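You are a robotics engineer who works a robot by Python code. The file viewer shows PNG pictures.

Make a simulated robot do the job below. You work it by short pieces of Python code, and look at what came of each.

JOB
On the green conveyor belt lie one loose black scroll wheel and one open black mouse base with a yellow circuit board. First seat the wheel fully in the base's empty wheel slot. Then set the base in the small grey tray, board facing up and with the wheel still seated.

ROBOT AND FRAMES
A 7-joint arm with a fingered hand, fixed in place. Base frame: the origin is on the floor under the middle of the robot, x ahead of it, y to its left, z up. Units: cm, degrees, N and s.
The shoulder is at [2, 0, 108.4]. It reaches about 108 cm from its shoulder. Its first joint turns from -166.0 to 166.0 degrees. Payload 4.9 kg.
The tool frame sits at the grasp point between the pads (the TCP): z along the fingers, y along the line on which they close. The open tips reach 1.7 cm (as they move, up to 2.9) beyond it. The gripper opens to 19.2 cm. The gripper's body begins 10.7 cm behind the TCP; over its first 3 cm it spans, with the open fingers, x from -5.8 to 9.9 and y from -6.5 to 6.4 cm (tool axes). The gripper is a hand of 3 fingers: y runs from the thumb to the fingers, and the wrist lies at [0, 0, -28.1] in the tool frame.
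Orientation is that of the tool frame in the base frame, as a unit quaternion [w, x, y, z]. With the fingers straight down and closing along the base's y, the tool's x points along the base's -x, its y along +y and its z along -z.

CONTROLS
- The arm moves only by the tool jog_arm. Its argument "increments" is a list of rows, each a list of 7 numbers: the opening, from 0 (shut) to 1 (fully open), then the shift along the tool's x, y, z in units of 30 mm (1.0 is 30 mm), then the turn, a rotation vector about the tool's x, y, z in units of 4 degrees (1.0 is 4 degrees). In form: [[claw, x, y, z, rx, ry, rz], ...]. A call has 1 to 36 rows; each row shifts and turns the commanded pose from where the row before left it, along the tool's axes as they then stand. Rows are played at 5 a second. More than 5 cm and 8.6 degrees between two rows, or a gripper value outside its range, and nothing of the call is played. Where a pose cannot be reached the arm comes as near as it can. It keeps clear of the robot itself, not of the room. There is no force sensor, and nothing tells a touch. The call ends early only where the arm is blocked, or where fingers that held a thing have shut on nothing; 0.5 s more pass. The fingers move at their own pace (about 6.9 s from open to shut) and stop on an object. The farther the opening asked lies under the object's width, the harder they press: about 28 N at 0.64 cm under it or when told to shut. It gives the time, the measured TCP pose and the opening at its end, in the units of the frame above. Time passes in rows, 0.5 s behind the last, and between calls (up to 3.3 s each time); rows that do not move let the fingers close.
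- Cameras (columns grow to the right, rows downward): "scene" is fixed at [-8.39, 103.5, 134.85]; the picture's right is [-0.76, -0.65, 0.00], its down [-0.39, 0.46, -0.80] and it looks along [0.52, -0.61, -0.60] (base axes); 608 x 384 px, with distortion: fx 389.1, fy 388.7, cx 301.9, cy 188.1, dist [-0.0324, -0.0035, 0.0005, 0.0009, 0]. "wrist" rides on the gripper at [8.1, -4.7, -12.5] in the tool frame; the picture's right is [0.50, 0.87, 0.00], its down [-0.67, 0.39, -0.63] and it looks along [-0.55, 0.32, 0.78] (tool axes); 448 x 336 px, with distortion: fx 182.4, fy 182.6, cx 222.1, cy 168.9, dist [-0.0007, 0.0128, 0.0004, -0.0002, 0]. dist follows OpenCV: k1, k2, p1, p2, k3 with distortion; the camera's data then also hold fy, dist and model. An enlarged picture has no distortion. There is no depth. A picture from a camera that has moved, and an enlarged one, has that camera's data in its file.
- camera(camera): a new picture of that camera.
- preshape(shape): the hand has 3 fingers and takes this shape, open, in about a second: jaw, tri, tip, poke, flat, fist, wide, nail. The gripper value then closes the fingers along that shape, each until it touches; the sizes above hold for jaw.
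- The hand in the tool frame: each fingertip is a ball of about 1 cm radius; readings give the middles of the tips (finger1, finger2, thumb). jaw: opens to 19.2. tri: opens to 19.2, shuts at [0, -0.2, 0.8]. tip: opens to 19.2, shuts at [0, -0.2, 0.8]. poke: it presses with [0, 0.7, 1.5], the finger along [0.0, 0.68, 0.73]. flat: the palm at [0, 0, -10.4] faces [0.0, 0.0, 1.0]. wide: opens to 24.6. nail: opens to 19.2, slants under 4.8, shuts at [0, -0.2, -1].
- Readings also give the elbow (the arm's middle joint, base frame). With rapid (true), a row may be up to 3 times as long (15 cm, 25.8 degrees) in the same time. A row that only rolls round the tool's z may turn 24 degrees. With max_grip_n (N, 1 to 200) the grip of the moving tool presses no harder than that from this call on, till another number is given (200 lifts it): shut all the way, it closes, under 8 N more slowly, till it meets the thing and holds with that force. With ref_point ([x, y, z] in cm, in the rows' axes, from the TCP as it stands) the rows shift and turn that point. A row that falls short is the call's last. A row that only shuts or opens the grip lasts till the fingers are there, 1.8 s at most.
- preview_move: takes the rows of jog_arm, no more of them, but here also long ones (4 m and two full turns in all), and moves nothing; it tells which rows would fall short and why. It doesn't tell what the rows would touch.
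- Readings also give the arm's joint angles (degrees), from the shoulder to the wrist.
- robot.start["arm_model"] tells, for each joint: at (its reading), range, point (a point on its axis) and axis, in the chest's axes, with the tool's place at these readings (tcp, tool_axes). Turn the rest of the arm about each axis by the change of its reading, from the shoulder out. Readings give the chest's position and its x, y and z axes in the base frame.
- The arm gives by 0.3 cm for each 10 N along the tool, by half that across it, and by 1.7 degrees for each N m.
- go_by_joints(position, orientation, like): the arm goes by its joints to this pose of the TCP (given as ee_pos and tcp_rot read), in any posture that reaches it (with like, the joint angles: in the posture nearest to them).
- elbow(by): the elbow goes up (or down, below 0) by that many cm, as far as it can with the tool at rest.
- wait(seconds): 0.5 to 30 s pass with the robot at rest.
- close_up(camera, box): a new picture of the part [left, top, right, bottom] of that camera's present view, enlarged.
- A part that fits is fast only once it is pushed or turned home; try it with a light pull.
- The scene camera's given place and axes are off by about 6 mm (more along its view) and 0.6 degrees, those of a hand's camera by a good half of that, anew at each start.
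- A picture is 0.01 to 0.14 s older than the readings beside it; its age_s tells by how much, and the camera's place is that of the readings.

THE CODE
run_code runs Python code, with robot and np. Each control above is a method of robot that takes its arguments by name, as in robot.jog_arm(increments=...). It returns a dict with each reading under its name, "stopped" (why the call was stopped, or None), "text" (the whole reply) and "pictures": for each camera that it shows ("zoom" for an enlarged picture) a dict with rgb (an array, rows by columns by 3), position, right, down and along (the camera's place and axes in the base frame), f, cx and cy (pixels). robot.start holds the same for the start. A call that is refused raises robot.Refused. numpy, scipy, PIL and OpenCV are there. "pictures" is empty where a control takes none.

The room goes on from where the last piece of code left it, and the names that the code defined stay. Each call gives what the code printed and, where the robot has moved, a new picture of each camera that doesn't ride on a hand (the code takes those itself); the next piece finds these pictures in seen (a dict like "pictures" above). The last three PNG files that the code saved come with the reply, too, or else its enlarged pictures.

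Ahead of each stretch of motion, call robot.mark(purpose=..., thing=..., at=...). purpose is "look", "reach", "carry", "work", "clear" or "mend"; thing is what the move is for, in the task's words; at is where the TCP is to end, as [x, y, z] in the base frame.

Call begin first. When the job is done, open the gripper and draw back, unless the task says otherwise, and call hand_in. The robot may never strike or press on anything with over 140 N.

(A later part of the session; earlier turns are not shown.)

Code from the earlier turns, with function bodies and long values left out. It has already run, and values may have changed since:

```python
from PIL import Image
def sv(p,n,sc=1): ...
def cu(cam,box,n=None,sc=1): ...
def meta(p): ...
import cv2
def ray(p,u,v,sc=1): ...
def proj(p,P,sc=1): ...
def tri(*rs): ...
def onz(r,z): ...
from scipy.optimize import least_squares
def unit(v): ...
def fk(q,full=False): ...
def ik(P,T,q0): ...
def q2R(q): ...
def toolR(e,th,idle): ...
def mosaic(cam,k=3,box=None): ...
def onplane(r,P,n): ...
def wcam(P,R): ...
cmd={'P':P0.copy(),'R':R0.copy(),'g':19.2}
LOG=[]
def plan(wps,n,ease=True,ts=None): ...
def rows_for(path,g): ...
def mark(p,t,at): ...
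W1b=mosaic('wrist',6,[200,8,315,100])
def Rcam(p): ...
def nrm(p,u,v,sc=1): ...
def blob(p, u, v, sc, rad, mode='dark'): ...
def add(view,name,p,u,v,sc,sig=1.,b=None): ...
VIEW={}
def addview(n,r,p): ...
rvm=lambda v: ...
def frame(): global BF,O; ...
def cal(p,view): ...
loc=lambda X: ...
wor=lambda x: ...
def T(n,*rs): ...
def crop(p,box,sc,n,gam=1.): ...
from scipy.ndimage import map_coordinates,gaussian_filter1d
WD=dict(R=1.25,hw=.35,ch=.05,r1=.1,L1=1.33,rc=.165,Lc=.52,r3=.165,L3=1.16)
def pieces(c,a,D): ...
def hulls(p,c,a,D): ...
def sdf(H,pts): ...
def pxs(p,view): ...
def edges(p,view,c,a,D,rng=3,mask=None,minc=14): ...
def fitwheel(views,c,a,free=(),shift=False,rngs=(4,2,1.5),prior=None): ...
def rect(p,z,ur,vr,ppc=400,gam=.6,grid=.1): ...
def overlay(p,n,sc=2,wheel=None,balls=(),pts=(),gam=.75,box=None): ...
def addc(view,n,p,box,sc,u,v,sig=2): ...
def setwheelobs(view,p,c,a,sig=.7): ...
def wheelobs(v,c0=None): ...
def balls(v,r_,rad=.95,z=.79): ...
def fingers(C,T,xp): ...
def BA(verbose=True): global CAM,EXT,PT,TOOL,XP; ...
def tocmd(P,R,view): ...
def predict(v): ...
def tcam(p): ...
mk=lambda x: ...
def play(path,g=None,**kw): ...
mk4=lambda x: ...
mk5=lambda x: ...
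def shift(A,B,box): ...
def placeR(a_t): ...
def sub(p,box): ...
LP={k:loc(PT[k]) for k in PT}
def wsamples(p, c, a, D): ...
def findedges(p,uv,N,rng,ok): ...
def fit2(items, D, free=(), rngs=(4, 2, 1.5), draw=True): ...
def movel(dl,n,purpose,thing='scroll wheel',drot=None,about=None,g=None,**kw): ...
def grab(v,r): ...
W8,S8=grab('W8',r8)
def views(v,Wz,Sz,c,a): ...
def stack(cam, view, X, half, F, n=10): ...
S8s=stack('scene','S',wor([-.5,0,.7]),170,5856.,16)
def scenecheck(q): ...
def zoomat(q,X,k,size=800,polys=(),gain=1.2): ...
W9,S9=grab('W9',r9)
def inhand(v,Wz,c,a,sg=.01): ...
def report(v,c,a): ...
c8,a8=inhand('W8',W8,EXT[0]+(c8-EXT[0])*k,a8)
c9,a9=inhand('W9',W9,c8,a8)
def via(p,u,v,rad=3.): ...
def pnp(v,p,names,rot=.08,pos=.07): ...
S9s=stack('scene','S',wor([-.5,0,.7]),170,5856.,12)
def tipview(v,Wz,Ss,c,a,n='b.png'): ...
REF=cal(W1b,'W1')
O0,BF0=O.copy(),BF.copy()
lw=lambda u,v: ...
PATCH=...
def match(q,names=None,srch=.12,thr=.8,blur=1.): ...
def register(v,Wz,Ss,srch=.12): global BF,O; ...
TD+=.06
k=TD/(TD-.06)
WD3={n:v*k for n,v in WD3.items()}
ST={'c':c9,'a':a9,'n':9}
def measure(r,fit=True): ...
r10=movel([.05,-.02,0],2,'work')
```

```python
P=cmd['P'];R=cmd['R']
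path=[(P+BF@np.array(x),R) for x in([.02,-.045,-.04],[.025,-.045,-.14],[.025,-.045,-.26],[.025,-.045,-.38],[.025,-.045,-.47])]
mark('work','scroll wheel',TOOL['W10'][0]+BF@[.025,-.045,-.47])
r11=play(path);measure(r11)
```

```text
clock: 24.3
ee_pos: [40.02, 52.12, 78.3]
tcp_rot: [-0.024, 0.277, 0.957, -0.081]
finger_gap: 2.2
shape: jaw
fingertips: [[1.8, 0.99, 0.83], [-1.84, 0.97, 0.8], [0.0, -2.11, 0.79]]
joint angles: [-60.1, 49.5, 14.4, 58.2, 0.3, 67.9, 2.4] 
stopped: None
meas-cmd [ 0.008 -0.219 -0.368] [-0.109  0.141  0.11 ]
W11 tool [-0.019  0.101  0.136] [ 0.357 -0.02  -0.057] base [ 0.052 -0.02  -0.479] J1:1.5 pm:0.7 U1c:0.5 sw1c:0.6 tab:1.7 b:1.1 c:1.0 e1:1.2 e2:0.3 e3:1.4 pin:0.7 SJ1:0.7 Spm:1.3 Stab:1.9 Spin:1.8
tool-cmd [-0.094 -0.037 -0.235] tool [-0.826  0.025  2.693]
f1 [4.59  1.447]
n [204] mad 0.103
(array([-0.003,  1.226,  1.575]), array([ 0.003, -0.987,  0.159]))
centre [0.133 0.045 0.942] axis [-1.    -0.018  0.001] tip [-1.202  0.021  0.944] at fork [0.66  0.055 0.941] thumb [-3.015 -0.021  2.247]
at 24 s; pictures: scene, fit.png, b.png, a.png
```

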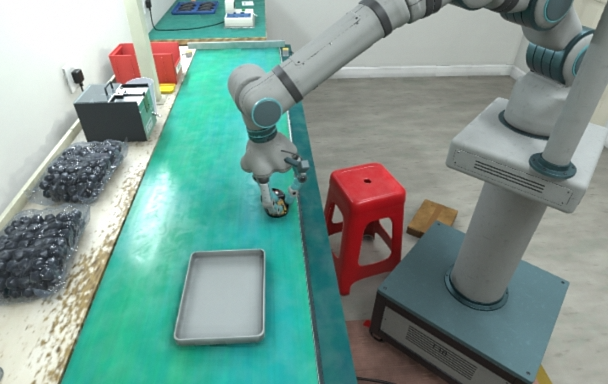

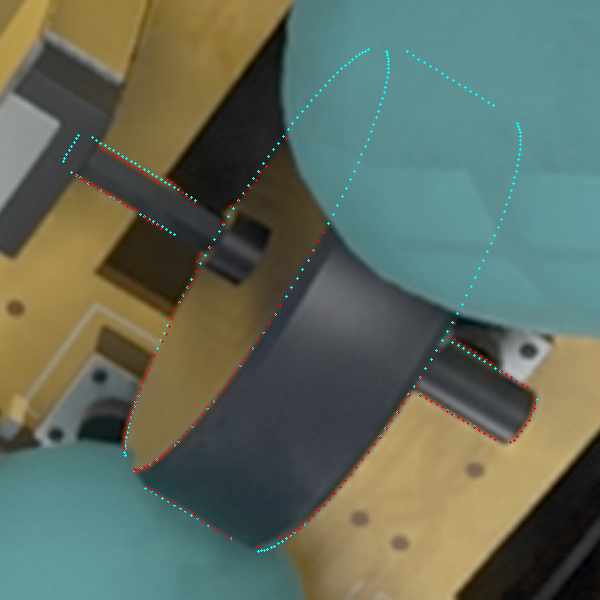

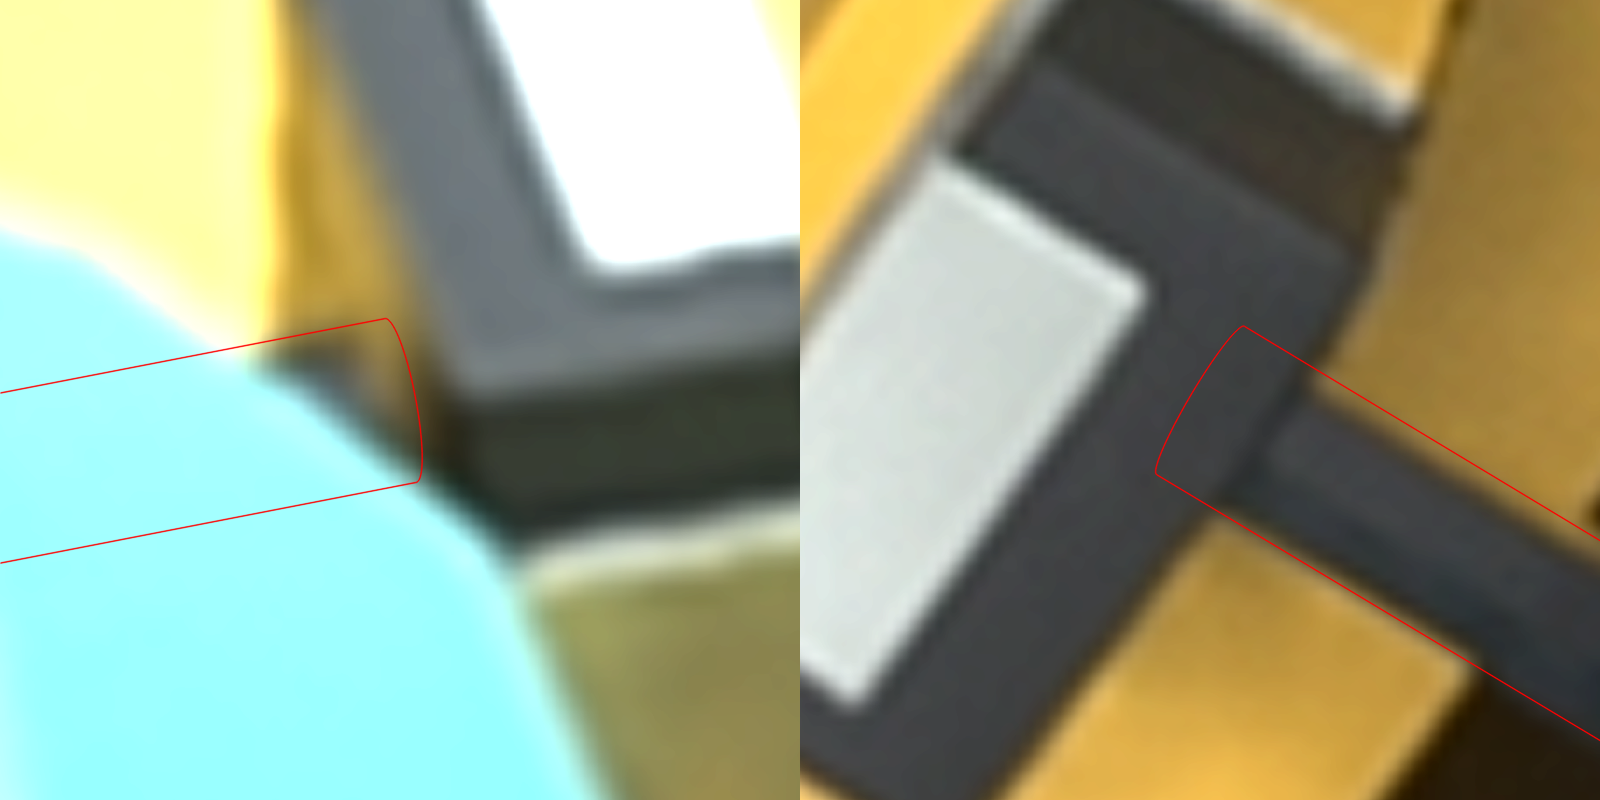

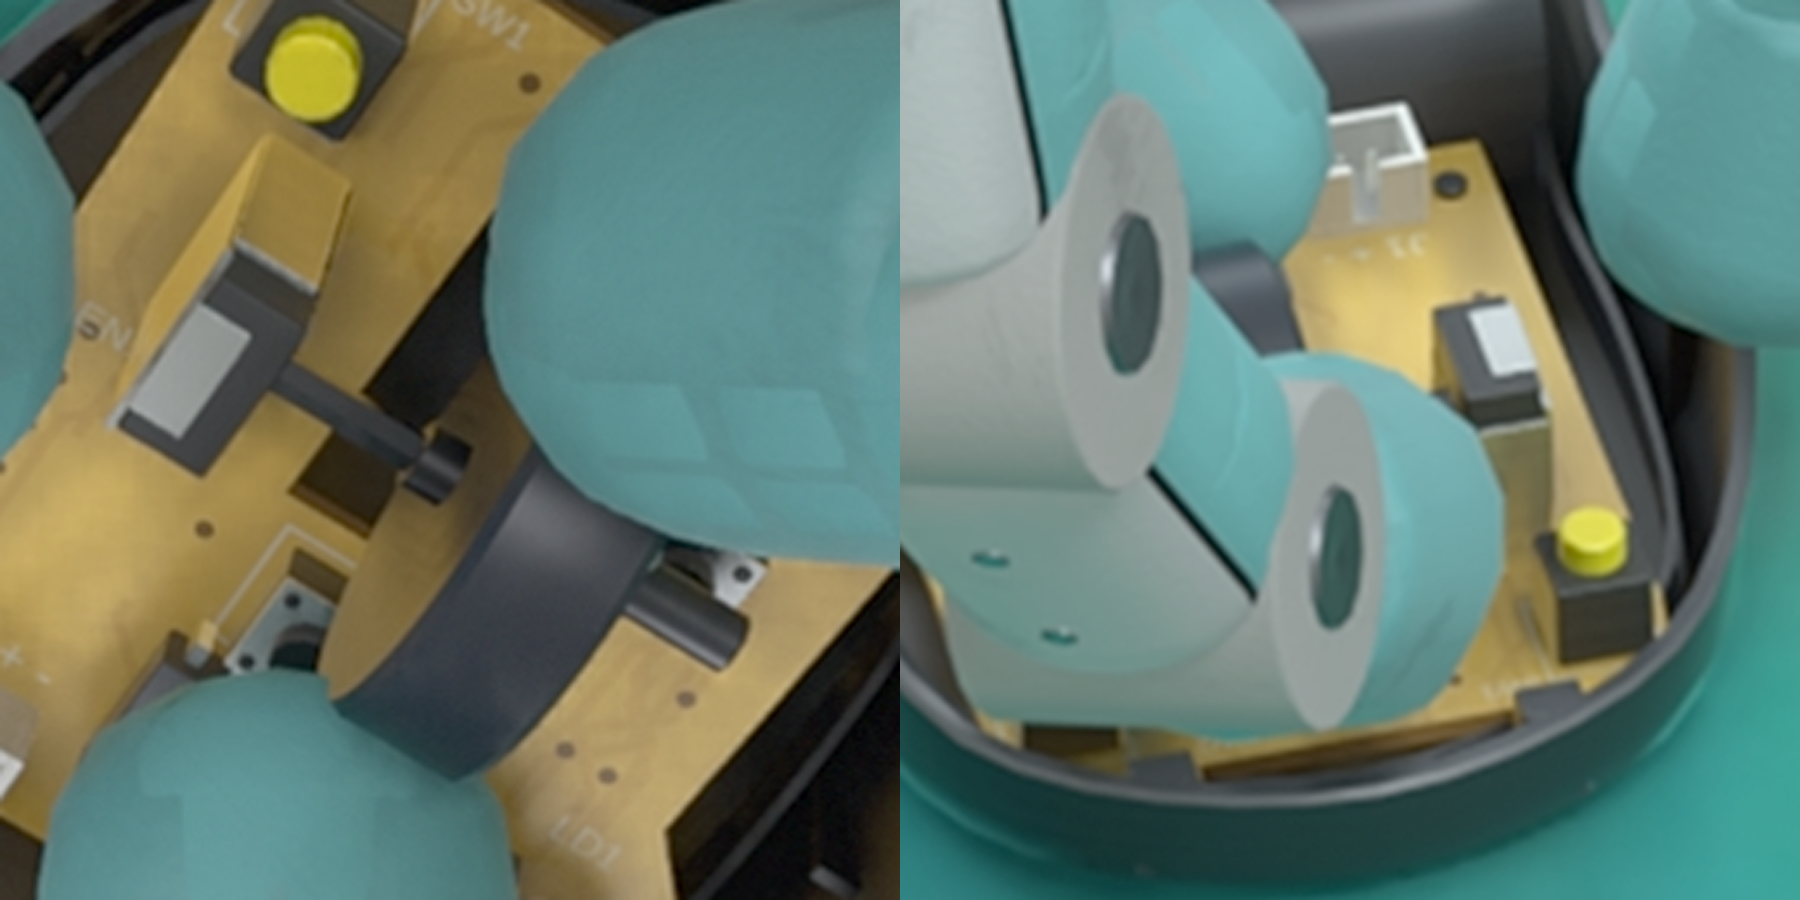

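```python
P=cmd['P'];R=cmd['R']
path=[(P+BF@np.array(x),R) for x in([-.01,-.025,-.045],[-.06,-.025,-.05],[-.12,-.025,-.05],[-.18,-.025,-.05])]
mark('work','scroll wheel',TOOL['W11'][0]+BF@[-.18,-.025,-.05])
r12=play(path);measure(r12)
```

```text
clock: 25.3
ee_pos: [39.86, 52.17, 78.33]
tcp_rot: [-0.024, 0.277, 0.957, -0.08]
finger_gap: 2.19
shape: jaw
fingertips: [[1.8, 1.11, 0.91], [-1.82, 1.12, 0.79], [0.0, -2.11, 0.79]]
joint angles: [-60.1, 49.3, 14.5, 58.4, 0.3, 67.7, 2.3] 
stopped: None
meas-cmd [-0.073 -0.005 -0.288] [0.    0.109 0.107]
W12 tool [-0.01   0.001 -0.017] [ 0.123 -0.    -0.065] base [ 0.01  -0.014 -0.163] J1:0.2 pm:1.2 U1c:1.7 sw1c:0.6 tab:0.8 b:0.4 c:1.0 e1:0.7 e2:0.4 e3:1.0 pin:1.2 SJ1:0.4 Spm:0.9 Stab:1.3 Spin:1.3
tool-cmd [ 0.004 -0.056 -0.272] tool [-0.867 -0.019  2.605]
f1 [7.171 1.131]
n [172] mad 0.157
(array([0.054, 1.269, 1.51 ]), array([ 0.011, -0.977,  0.215]))
centre [0.137 0.049 0.907] axis [-0.999 -0.003 -0.052] tip [-1.196  0.045  0.837] at fork [0.66  0.05  0.934] thumb [-3.058 -0.05   2.168]
at 25 s; pictures: scene, fit.png, b.png, a.png
```

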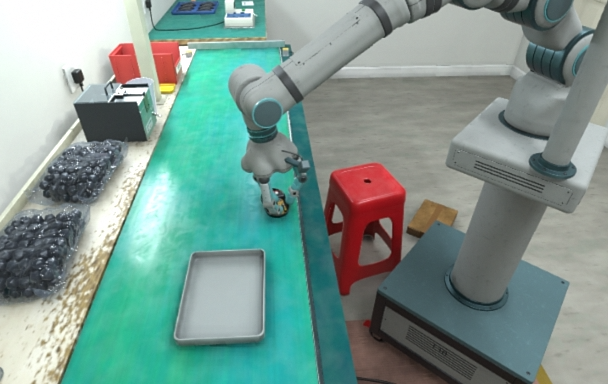

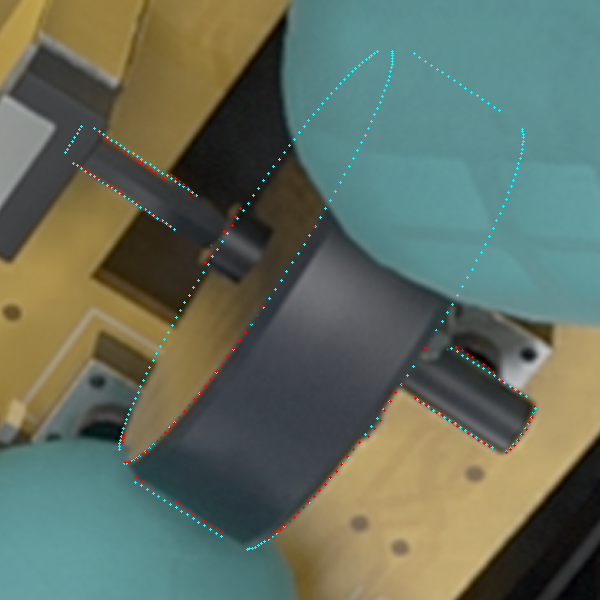

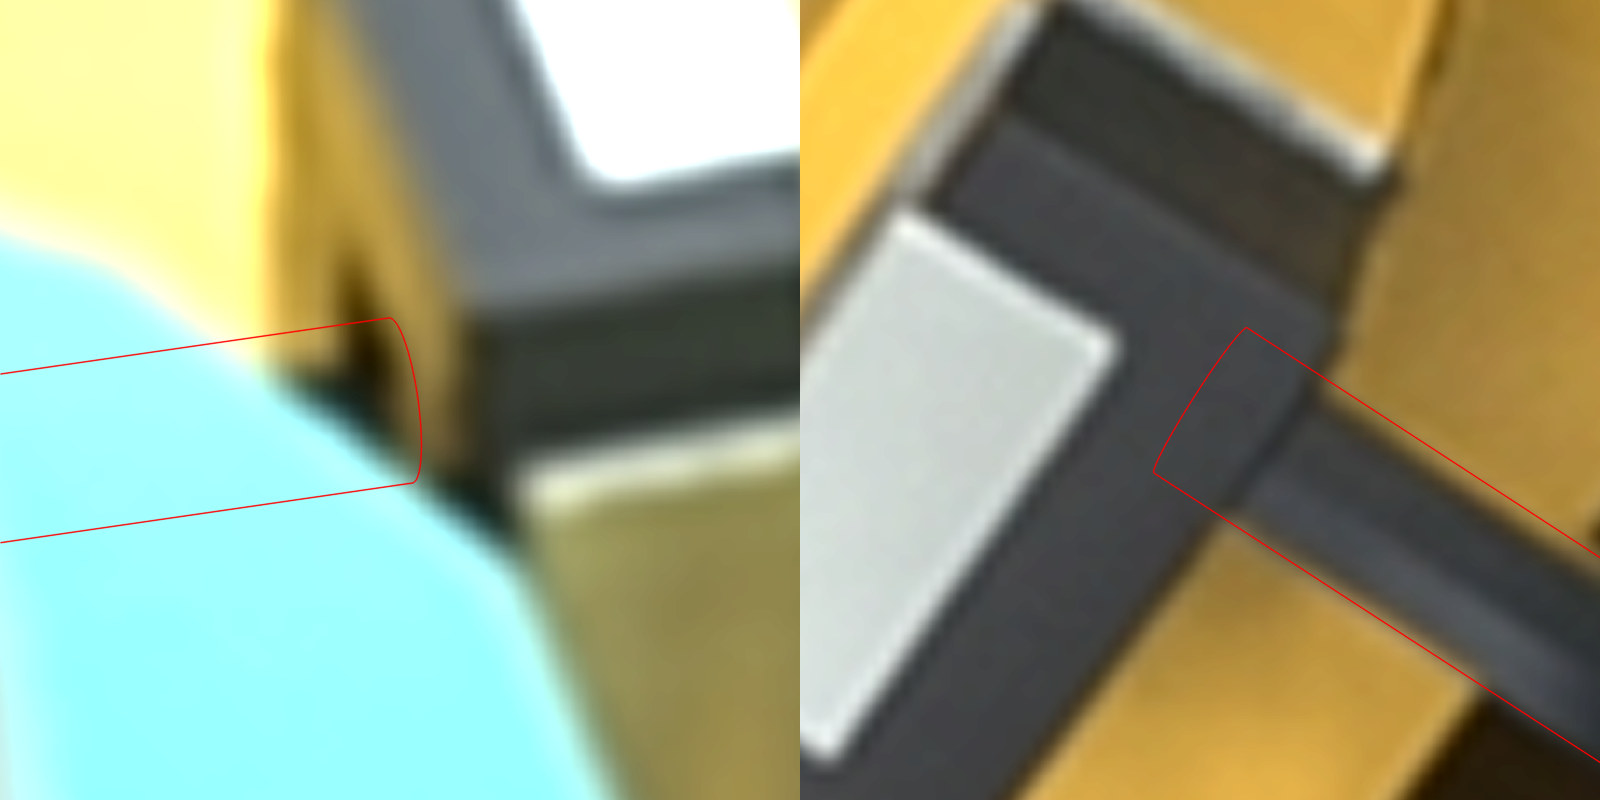

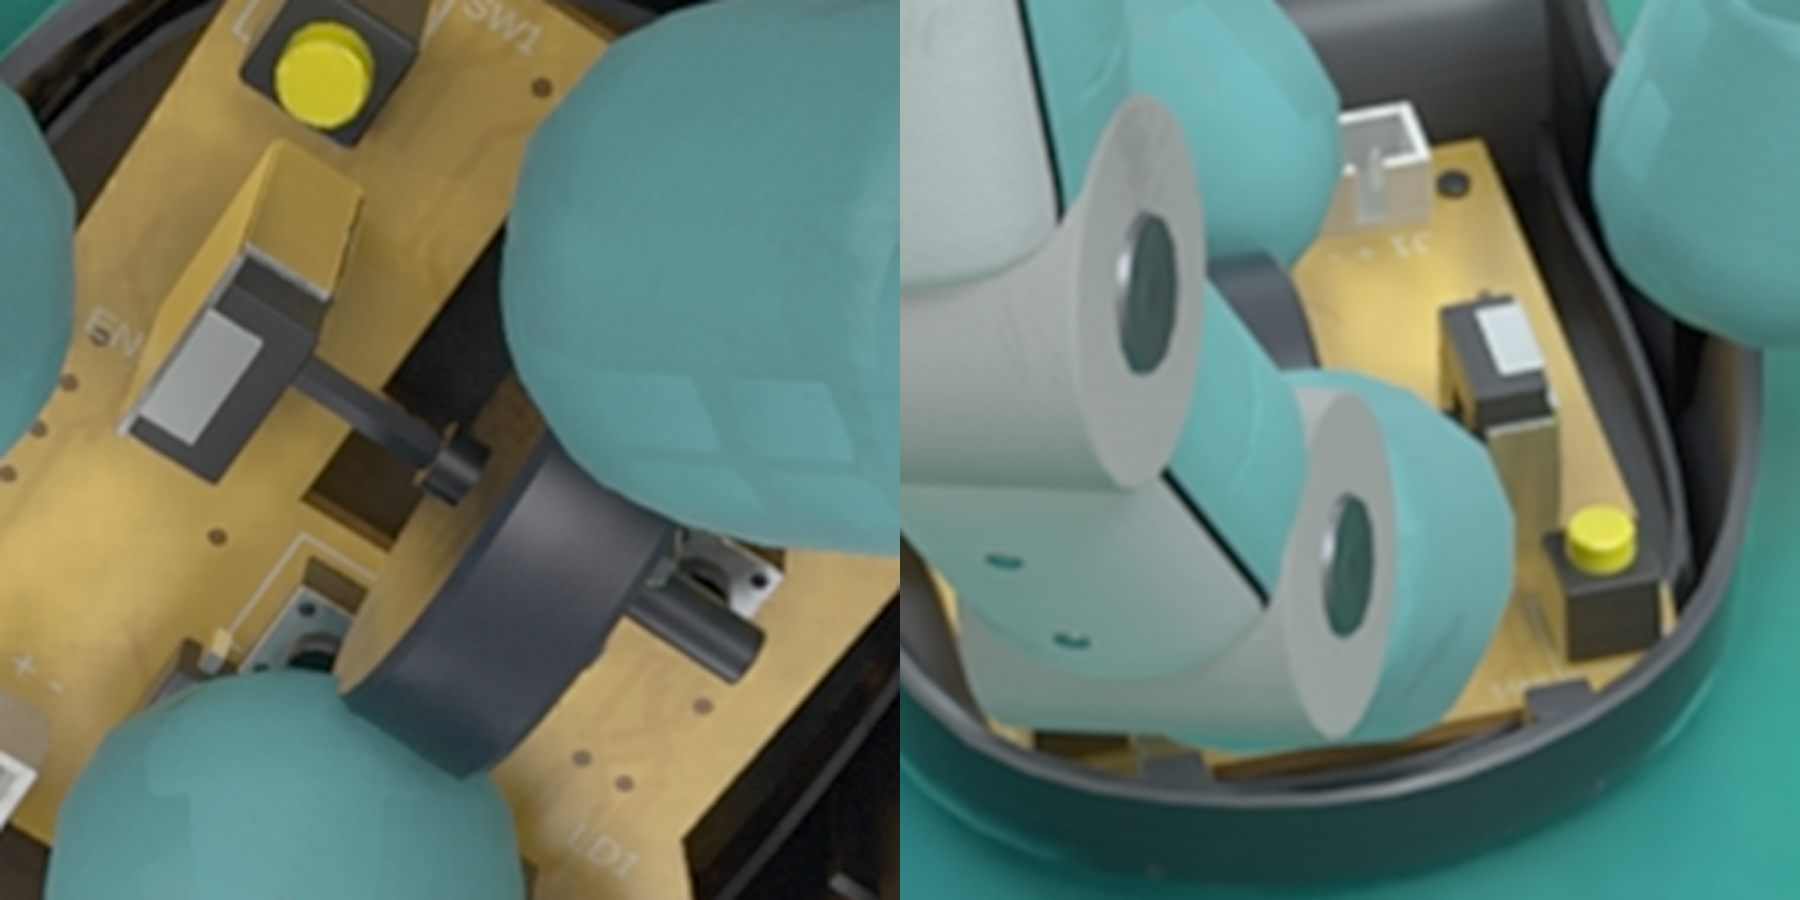

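```python
def topedge(Ss,X,Aw,ss=(.06,.09,.12)):
    # scene: upper edge of the thin shaft, offset (cm, + = lower) from the model axis
    out=[]
    for s_ in ss:
        o=proj(Ss,X-Aw*s_)[0];ys=np.arange(-14,6,.1);g=map_coordinates(Ss['rgb'][...,0].astype(float),[o[1]+ys,o[0]+0*ys],order=3)
        d=-gaussian_filter1d(g,6,order=1);out.append(ys[d.argmax()]/63.5+.1)
    return np.array(out)
for v in('W10','W11','W12'):
    Wz,Ss=ST[v];register(v,Wz,Ss,.2)
    for dt in(0,.08,.16):
        c_,a_=(ST['c'],unit(ST['a']+[-.02,0,.04])) if v=='W12' else (np.array([-.005,1.22,1.58]),unit([.003,-.987,.157]))
        ps,_=fit2([(tcam(Wz),c_,a_,lambda c,a:np.r_[(np.linalg.norm(c+a*WD3['L1']-EXT[0])-TD-dt)/.005])],WD3,rngs=(5,3,2,1.5));c,a=ps[0];print(dt,c,a);report(v,c,a)
        Pt,Rt=TOOL[v];print('   scene off',topedge(Ss,Pt+Rt@(c+a*WD3['L1']),Rt@a))
Image.fromarray(np.hstack([cv2.resize((255*(ST[v][0]['rgb'][240:425,400:585]/255.)**.55).astype('uint8'),(900,900),interpolation=cv2.INTER_CUBIC) for v in('W11','W12')])).save('a.png')
tipview('W12',Wz,Ss,c,a)
```

```text
W10 tool [0.035 0.032 0.114] [ 0.036 -0.061 -0.027] base [ 0.011 -0.004 -0.151] SW1:0.2 J1:0.3 pm:0.7 LD1:1.7 U1c:1.4 sw1c:1.1 tab:0.4 b:0.5 c:0.3 e2:0.3 pin:0.7 SSW1:5.0 SJ1:1.8 Spm:1.5 Stab:1.8 SSW2:1.6 Sc:0.3 Sd:1.0 Spin:1.0
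n [203] mad 0.107
0 [-0.004  1.212  1.575] [ 0.002 -0.988  0.154]
centre [0.186 0.053 1.374] axis [-1.    -0.013  0.01 ] tip [-1.149  0.036  1.388] at fork [0.66  0.059 1.37 ] thumb [-2.942  0.011  2.692]
   scene off [-0.109  0.007  0.007]
n [206] mad 0.109
0.08 [-0.039  1.239  1.638] [ 0.002 -0.988  0.154]
centre [0.203 0.018 1.308] axis [-1.    -0.012  0.011] tip [-1.132  0.002  1.322] at fork [0.66  0.024 1.303] thumb [-2.942  0.011  2.692]
   scene off [-0.021 -0.021 -0.023]
n [209] mad 0.211
0.16 [-0.075  1.265  1.702] [ 0.003 -0.988  0.153]
centre [ 0.219 -0.018  1.241] axis [-1.    -0.012  0.012] tip [-1.116 -0.033  1.256] at fork [ 0.66  -0.013  1.236] thumb [-2.942  0.011  2.692]
   scene off [-0.05  -0.05  -0.053]
W11 tool [-0.019  0.101  0.136] [ 0.356 -0.02  -0.057] base [ 0.052 -0.02  -0.478] J1:1.5 pm:0.7 U1c:0.5 sw1c:0.6 tab:1.7 b:1.1 c:1.0 e1:1.2 e2:0.3 e3:1.4 pin:0.7 SJ1:0.7 Spm:1.3 Stab:1.9 Spin:1.8
n [204] mad 0.106
0 [0.001 1.223 1.567] [ 0.003 -0.987  0.159]
centre [0.13  0.049 0.95 ] axis [-1.    -0.018  0.001] tip [-1.204  0.025  0.952] at fork [0.66  0.059 0.949] thumb [-3.015 -0.021  2.247]
   scene off [0.012 0.01  0.012]
n [206] mad 0.18
0.08 [-0.035  1.249  1.628] [ 0.003 -0.987  0.158]
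centre [0.147 0.015 0.886] axis [-1.    -0.018  0.001] tip [-1.188 -0.009  0.888] at fork [0.66  0.024 0.885] thumb [-3.015 -0.021  2.247]
   scene off [-0.017 -0.015 -0.015]
n [212] mad 0.28
0.16 [-0.071  1.275  1.69 ] [ 0.003 -0.987  0.158]
centre [ 0.163 -0.021  0.82 ] axis [-1.    -0.018  0.002] tip [-1.171 -0.045  0.823] at fork [ 0.66  -0.012  0.819] thumb [-3.015 -0.021  2.247]
   scene off [-0.042 -0.042 -0.045]
W12 tool [-0.01   0.001 -0.017] [ 0.123 -0.    -0.065] base [ 0.01  -0.014 -0.163] J1:0.2 pm:1.2 U1c:1.7 sw1c:0.6 tab:0.8 b:0.4 c:1.0 e1:0.7 e2:0.4 e3:1.0 pin:1.1 SJ1:0.4 Spm:0.9 Stab:1.3 Spin:1.3
n [190] mad 0.108
0 [0.062 1.274 1.494] [ 0.007 -0.974  0.226]
centre [0.145 0.057 0.922] axis [-0.998 -0.007 -0.063] tip [-1.188  0.048  0.837] at fork [0.66  0.06  0.955] thumb [-3.058 -0.05   2.168]
   scene off [0.053 0.045 0.035]
n [196] mad 0.119
0.08 [0.024 1.301 1.561] [ 0.008 -0.975  0.224]
centre [0.16  0.019 0.851] axis [-0.998 -0.006 -0.061] tip [-1.172  0.011  0.769] at fork [0.66  0.022 0.882] thumb [-3.058 -0.05   2.168]
   scene off [0.018 0.007 0.001]
n [196] mad 0.174
0.16 [-0.011  1.328  1.624] [ 0.008 -0.975  0.224]
centre [ 0.177 -0.016  0.785] axis [-0.998 -0.006 -0.061] tip [-1.155 -0.023  0.703] at fork [ 0.66  -0.013  0.815] thumb [-3.058 -0.05   2.168]
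   scene off [-0.02  -0.028 -0.031]
at 25 s; pictures: fit.png, a.png, b.png
```

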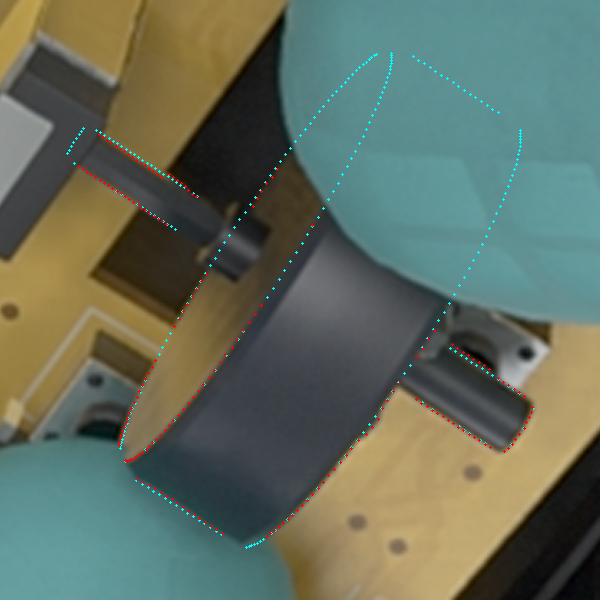

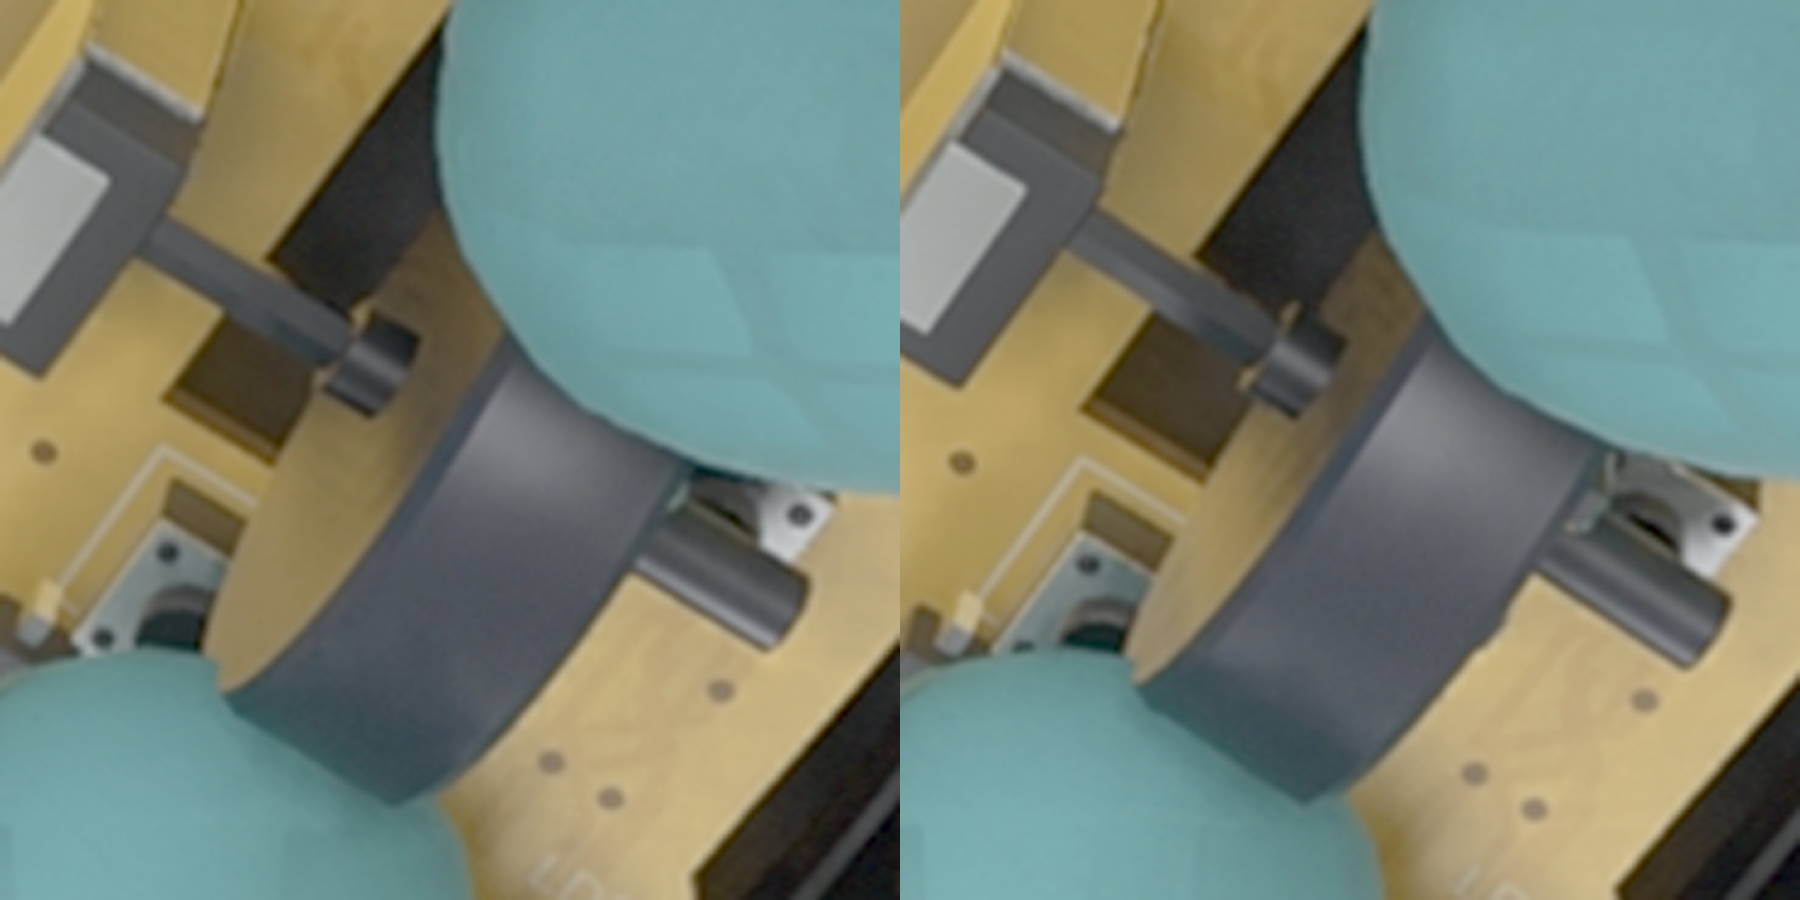

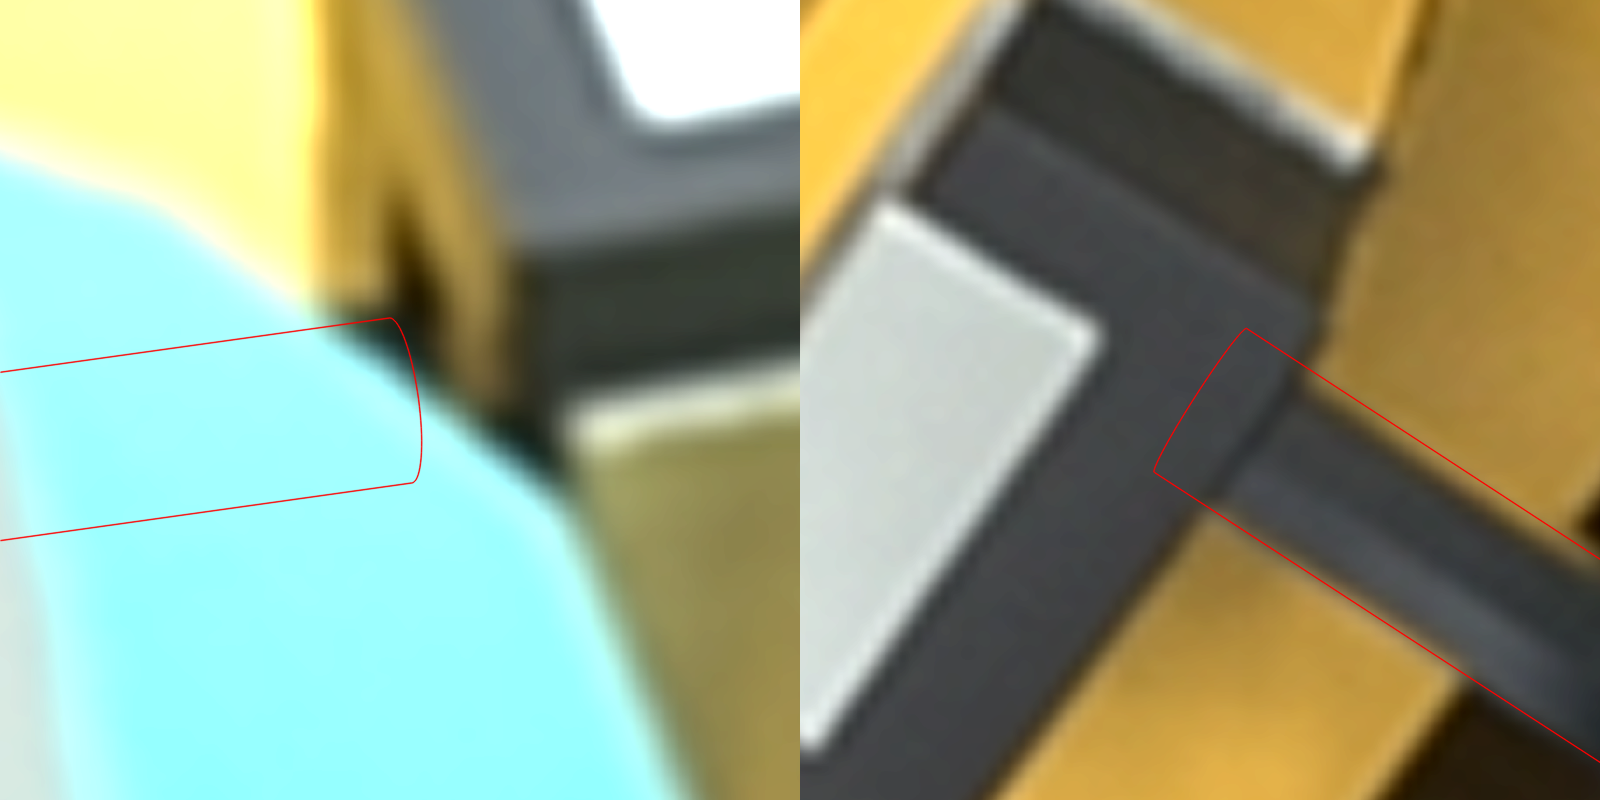

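```python
def solve(v,c_,a_):
    Wz,Ss=ST[v];out=[]
    for dt in(0,.08):
        ps,_=fit2([(tcam(Wz),c_,a_,lambda c,a:np.r_[(np.linalg.norm(c+a*WD3['L1']-EXT[0])-TD-dt)/.003])],WD3,rngs=(5,3,2,1.5));c,a=ps[0]
        Pt,Rt=TOOL[v];tip=Pt+Rt@(c+a*WD3['L1']);ins=max(0,-1.17-loc(tip)[0]);te=topedge(Ss,tip,Rt@a,np.array([.06,.08,.1])+ins);out.append((c,a,np.median(te)));print('  scene off',te)
    t=np.clip(out[0][2]/.029,-1,2);c=out[0][0]+t*(out[1][0]-out[0][0]);a=out[0][1];print('dt',t*.08,c,a)
    ST['c'],ST['a']=c,a;tipview(v,Wz,Ss,c,a);print('thumb shift',shift(W8,Wz,[175,215,245,275]));return report(v,c,a)
ST['c'],ST['a']=np.array([.02,1.3,1.57]),unit([.008,-.975,.224])
r13=movel([0,0,.12],4,'mend');v=measure(r13,False);solve(v,ST['c'],ST['a'])
```

```text
clock: 26.3
ee_pos: [39.92, 52.04, 78.42]
tcp_rot: [-0.024, 0.277, 0.957, -0.081]
finger_gap: 2.19
shape: jaw
fingertips: [[1.75, 1.01, 0.82], [-1.82, 1.12, 0.79], [0.0, -2.11, 0.79]]
joint angles: [-60.1, 49.2, 14.5, 58.5, 0.3, 67.7, 2.3] 
stopped: None
meas-cmd [-0.013 -0.135 -0.318] [-0.109  0.141  0.11 ]
W13 tool [ 0.05  -0.052  0.018] [ 0.066 -0.038  0.005] base [-0.053 -0.048  0.394] J1:0.8 pm:1.4 U1c:1.3 sw1c:0.5 tab:2.4 b:0.8 c:0.7 e1:0.3 e2:0.2 e3:0.8 pin:1.5 SJ1:0.6 Spm:1.0 Stab:2.6 SSW2:0.7 Spin:1.7
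tool-cmd [-0.011 -0.057 -0.295] tool [-0.817  0.021  2.702]
f1 [0.362 0.774]
n [199] mad 0.107
  scene off [ 0.029  0.018 -0.013]
n [204] mad 0.11
  scene off [-0.004 -0.015 -0.056]
dt 0.04995927233233641 [0.003 1.219 1.581] [-0.017 -0.983  0.181]
thumb shift [ 0.015 -0.007]
centre [0.125 0.028 0.942] axis [-1.    -0.022 -0.017] tip [-1.21  -0.001  0.92 ] at fork [0.66  0.04  0.952] thumb [-3.009  0.009  2.266]
at 26 s; pictures: scene, a.png, fit.png, b.png
```

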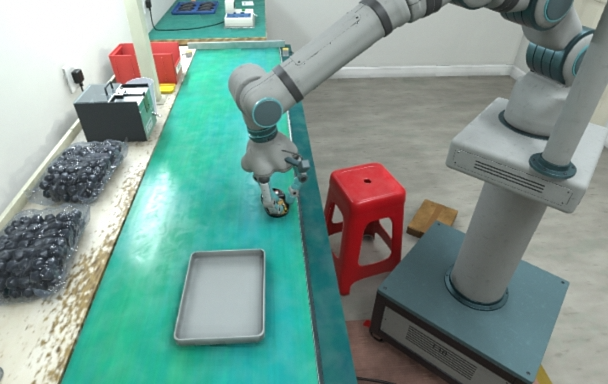

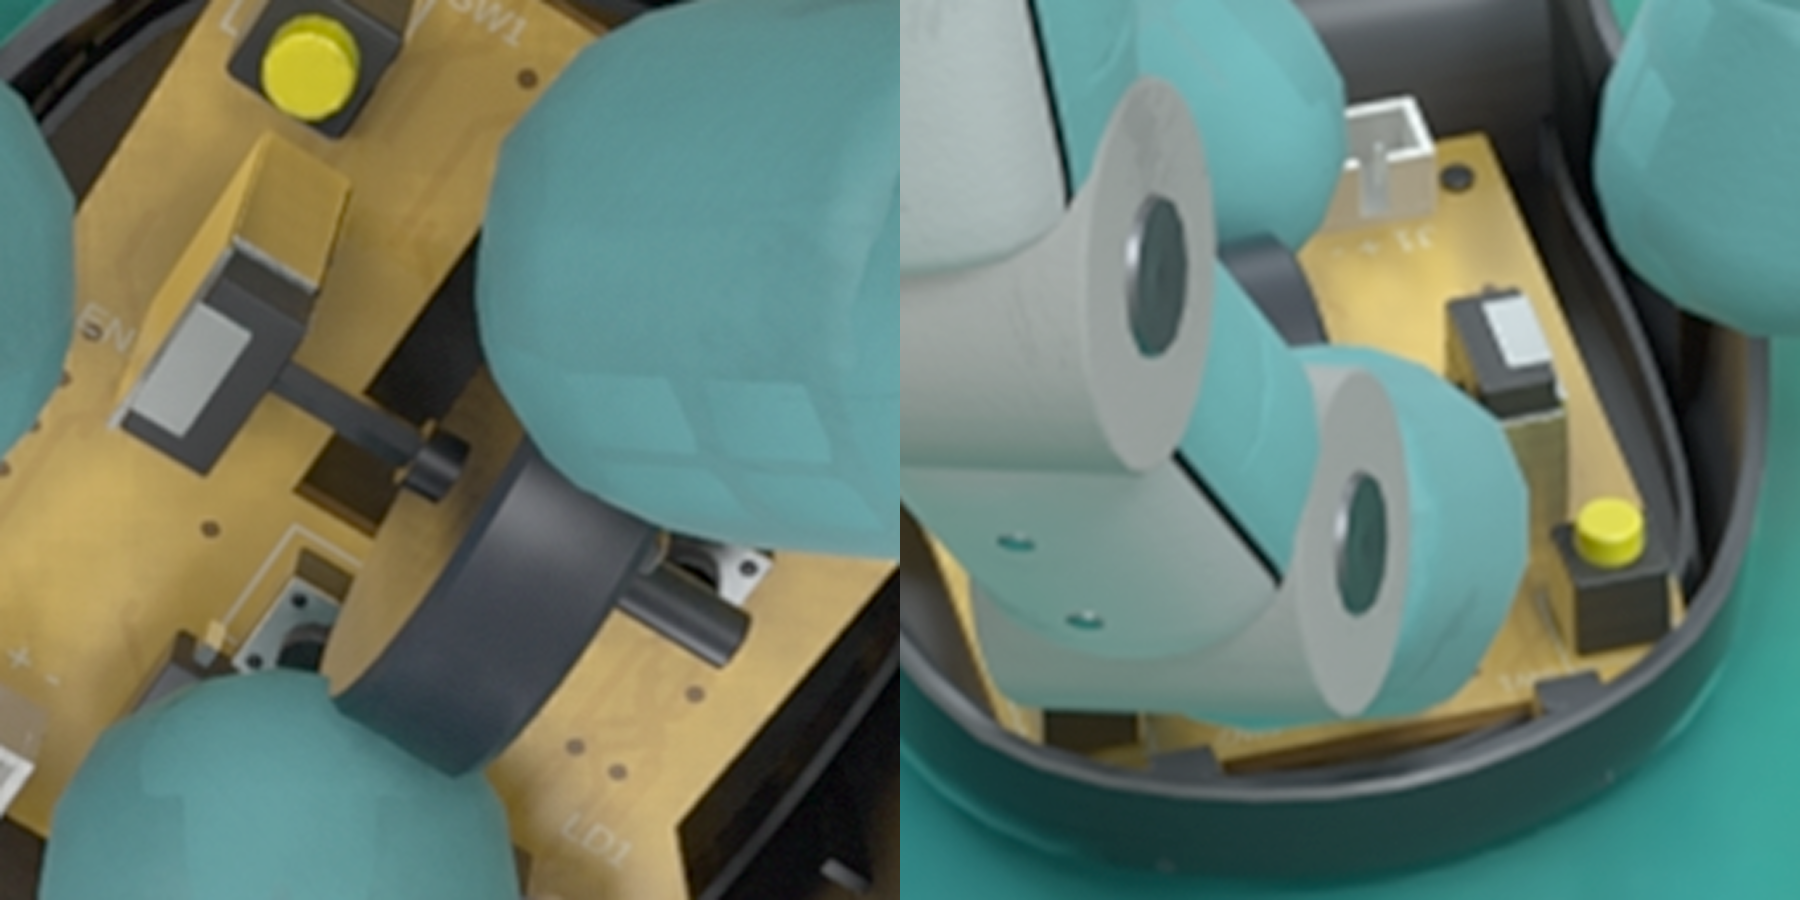

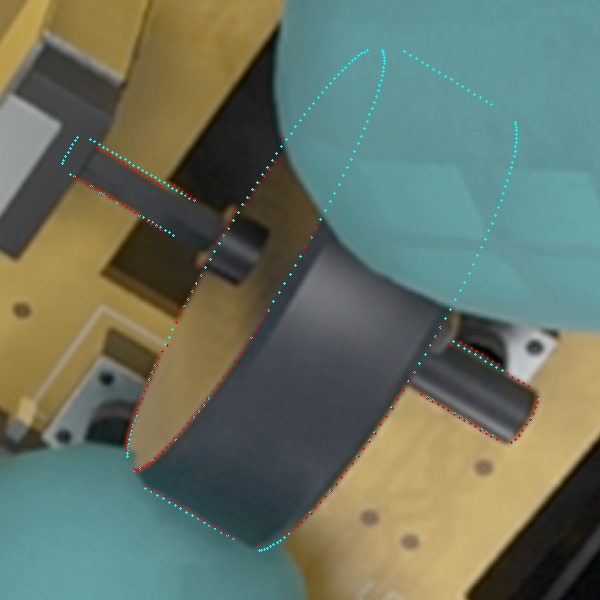

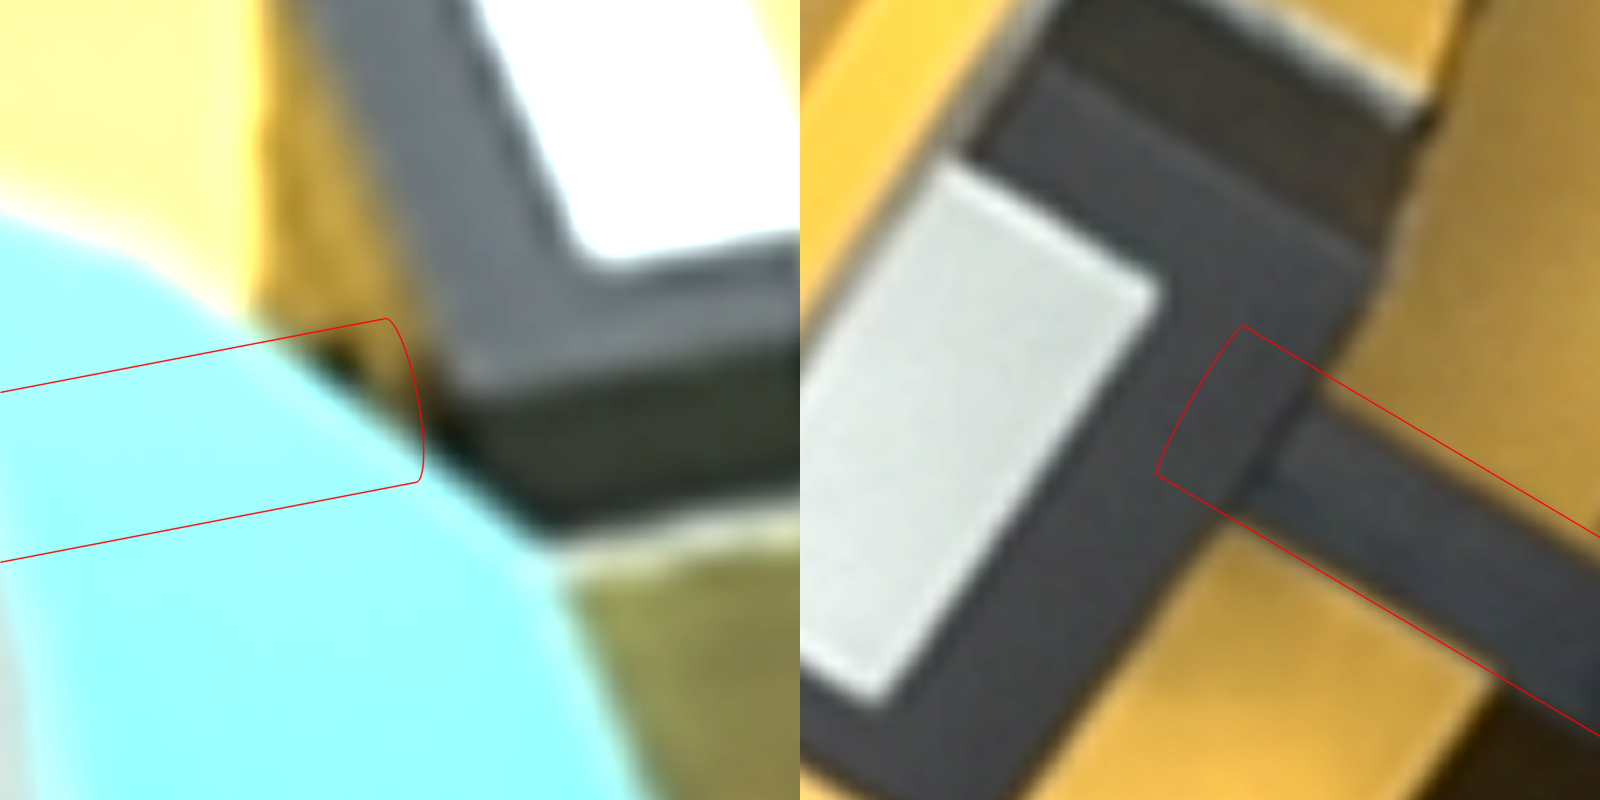

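```python
r14=movel([-.15,0,-.015],4,'work');v=measure(r14,False)
ps,_=fit2([(tcam(ST[v][0]),ST['c'],ST['a'],lambda c,a:np.r_[(np.linalg.norm(c+a*WD3['L1']-EXT[0])-TD-.04)/.01])],WD3,rngs=(5,3,2,1.5));print(ps[0]);report(v,*ps[0]);ST['c'],ST['a']=ps[0];tipview(v,*ST[v],*ps[0])
```

```text
clock: 27.3
ee_pos: [39.92, 51.95, 78.28]
tcp_rot: [-0.024, 0.277, 0.957, -0.081]
finger_gap: 2.19
shape: jaw
fingertips: [[1.75, 1.01, 0.82], [-1.86, 1.0, 0.78], [0.0, -2.11, 0.79]]
joint angles: [-60.1, 48.9, 14.6, 58.8, 0.3, 67.6, 2.3] 
stopped: None
meas-cmd [ 0.068 -0.099 -0.443] [-0.109  0.141  0.11 ]
W14 tool [-0.026  0.005  0.07 ] [ 0.026 -0.009  0.07 ] base [-0.216 -0.047  1.673] J1:0.7 pm:0.7 LD1:2.0 U1c:1.1 sw1c:0.2 tab:0.7 b:0.5 c:0.1 e1:0.8 e2:0.2 e3:2.7 pin:1.0 SJ1:0.7 Spm:1.4 Stab:2.6 SSW2:2.3 Sc:0.8 Spin:1.1
tool-cmd [-0.    -0.105 -0.285] tool [-0.792 -0.011  2.697]
f1 [1.688 0.614]
n [206] mad 0.11
(array([-0.008,  1.219,  1.605]), array([-0.007, -0.986,  0.166]))
centre [ 0.146 -0.036  0.913] axis [-1.     0.009 -0.002] tip [-1.189 -0.024  0.911] at fork [ 0.66  -0.041  0.915] thumb [-2.984  0.024  2.261]
at 27 s; pictures: scene, a.png, fit.png, b.png
```

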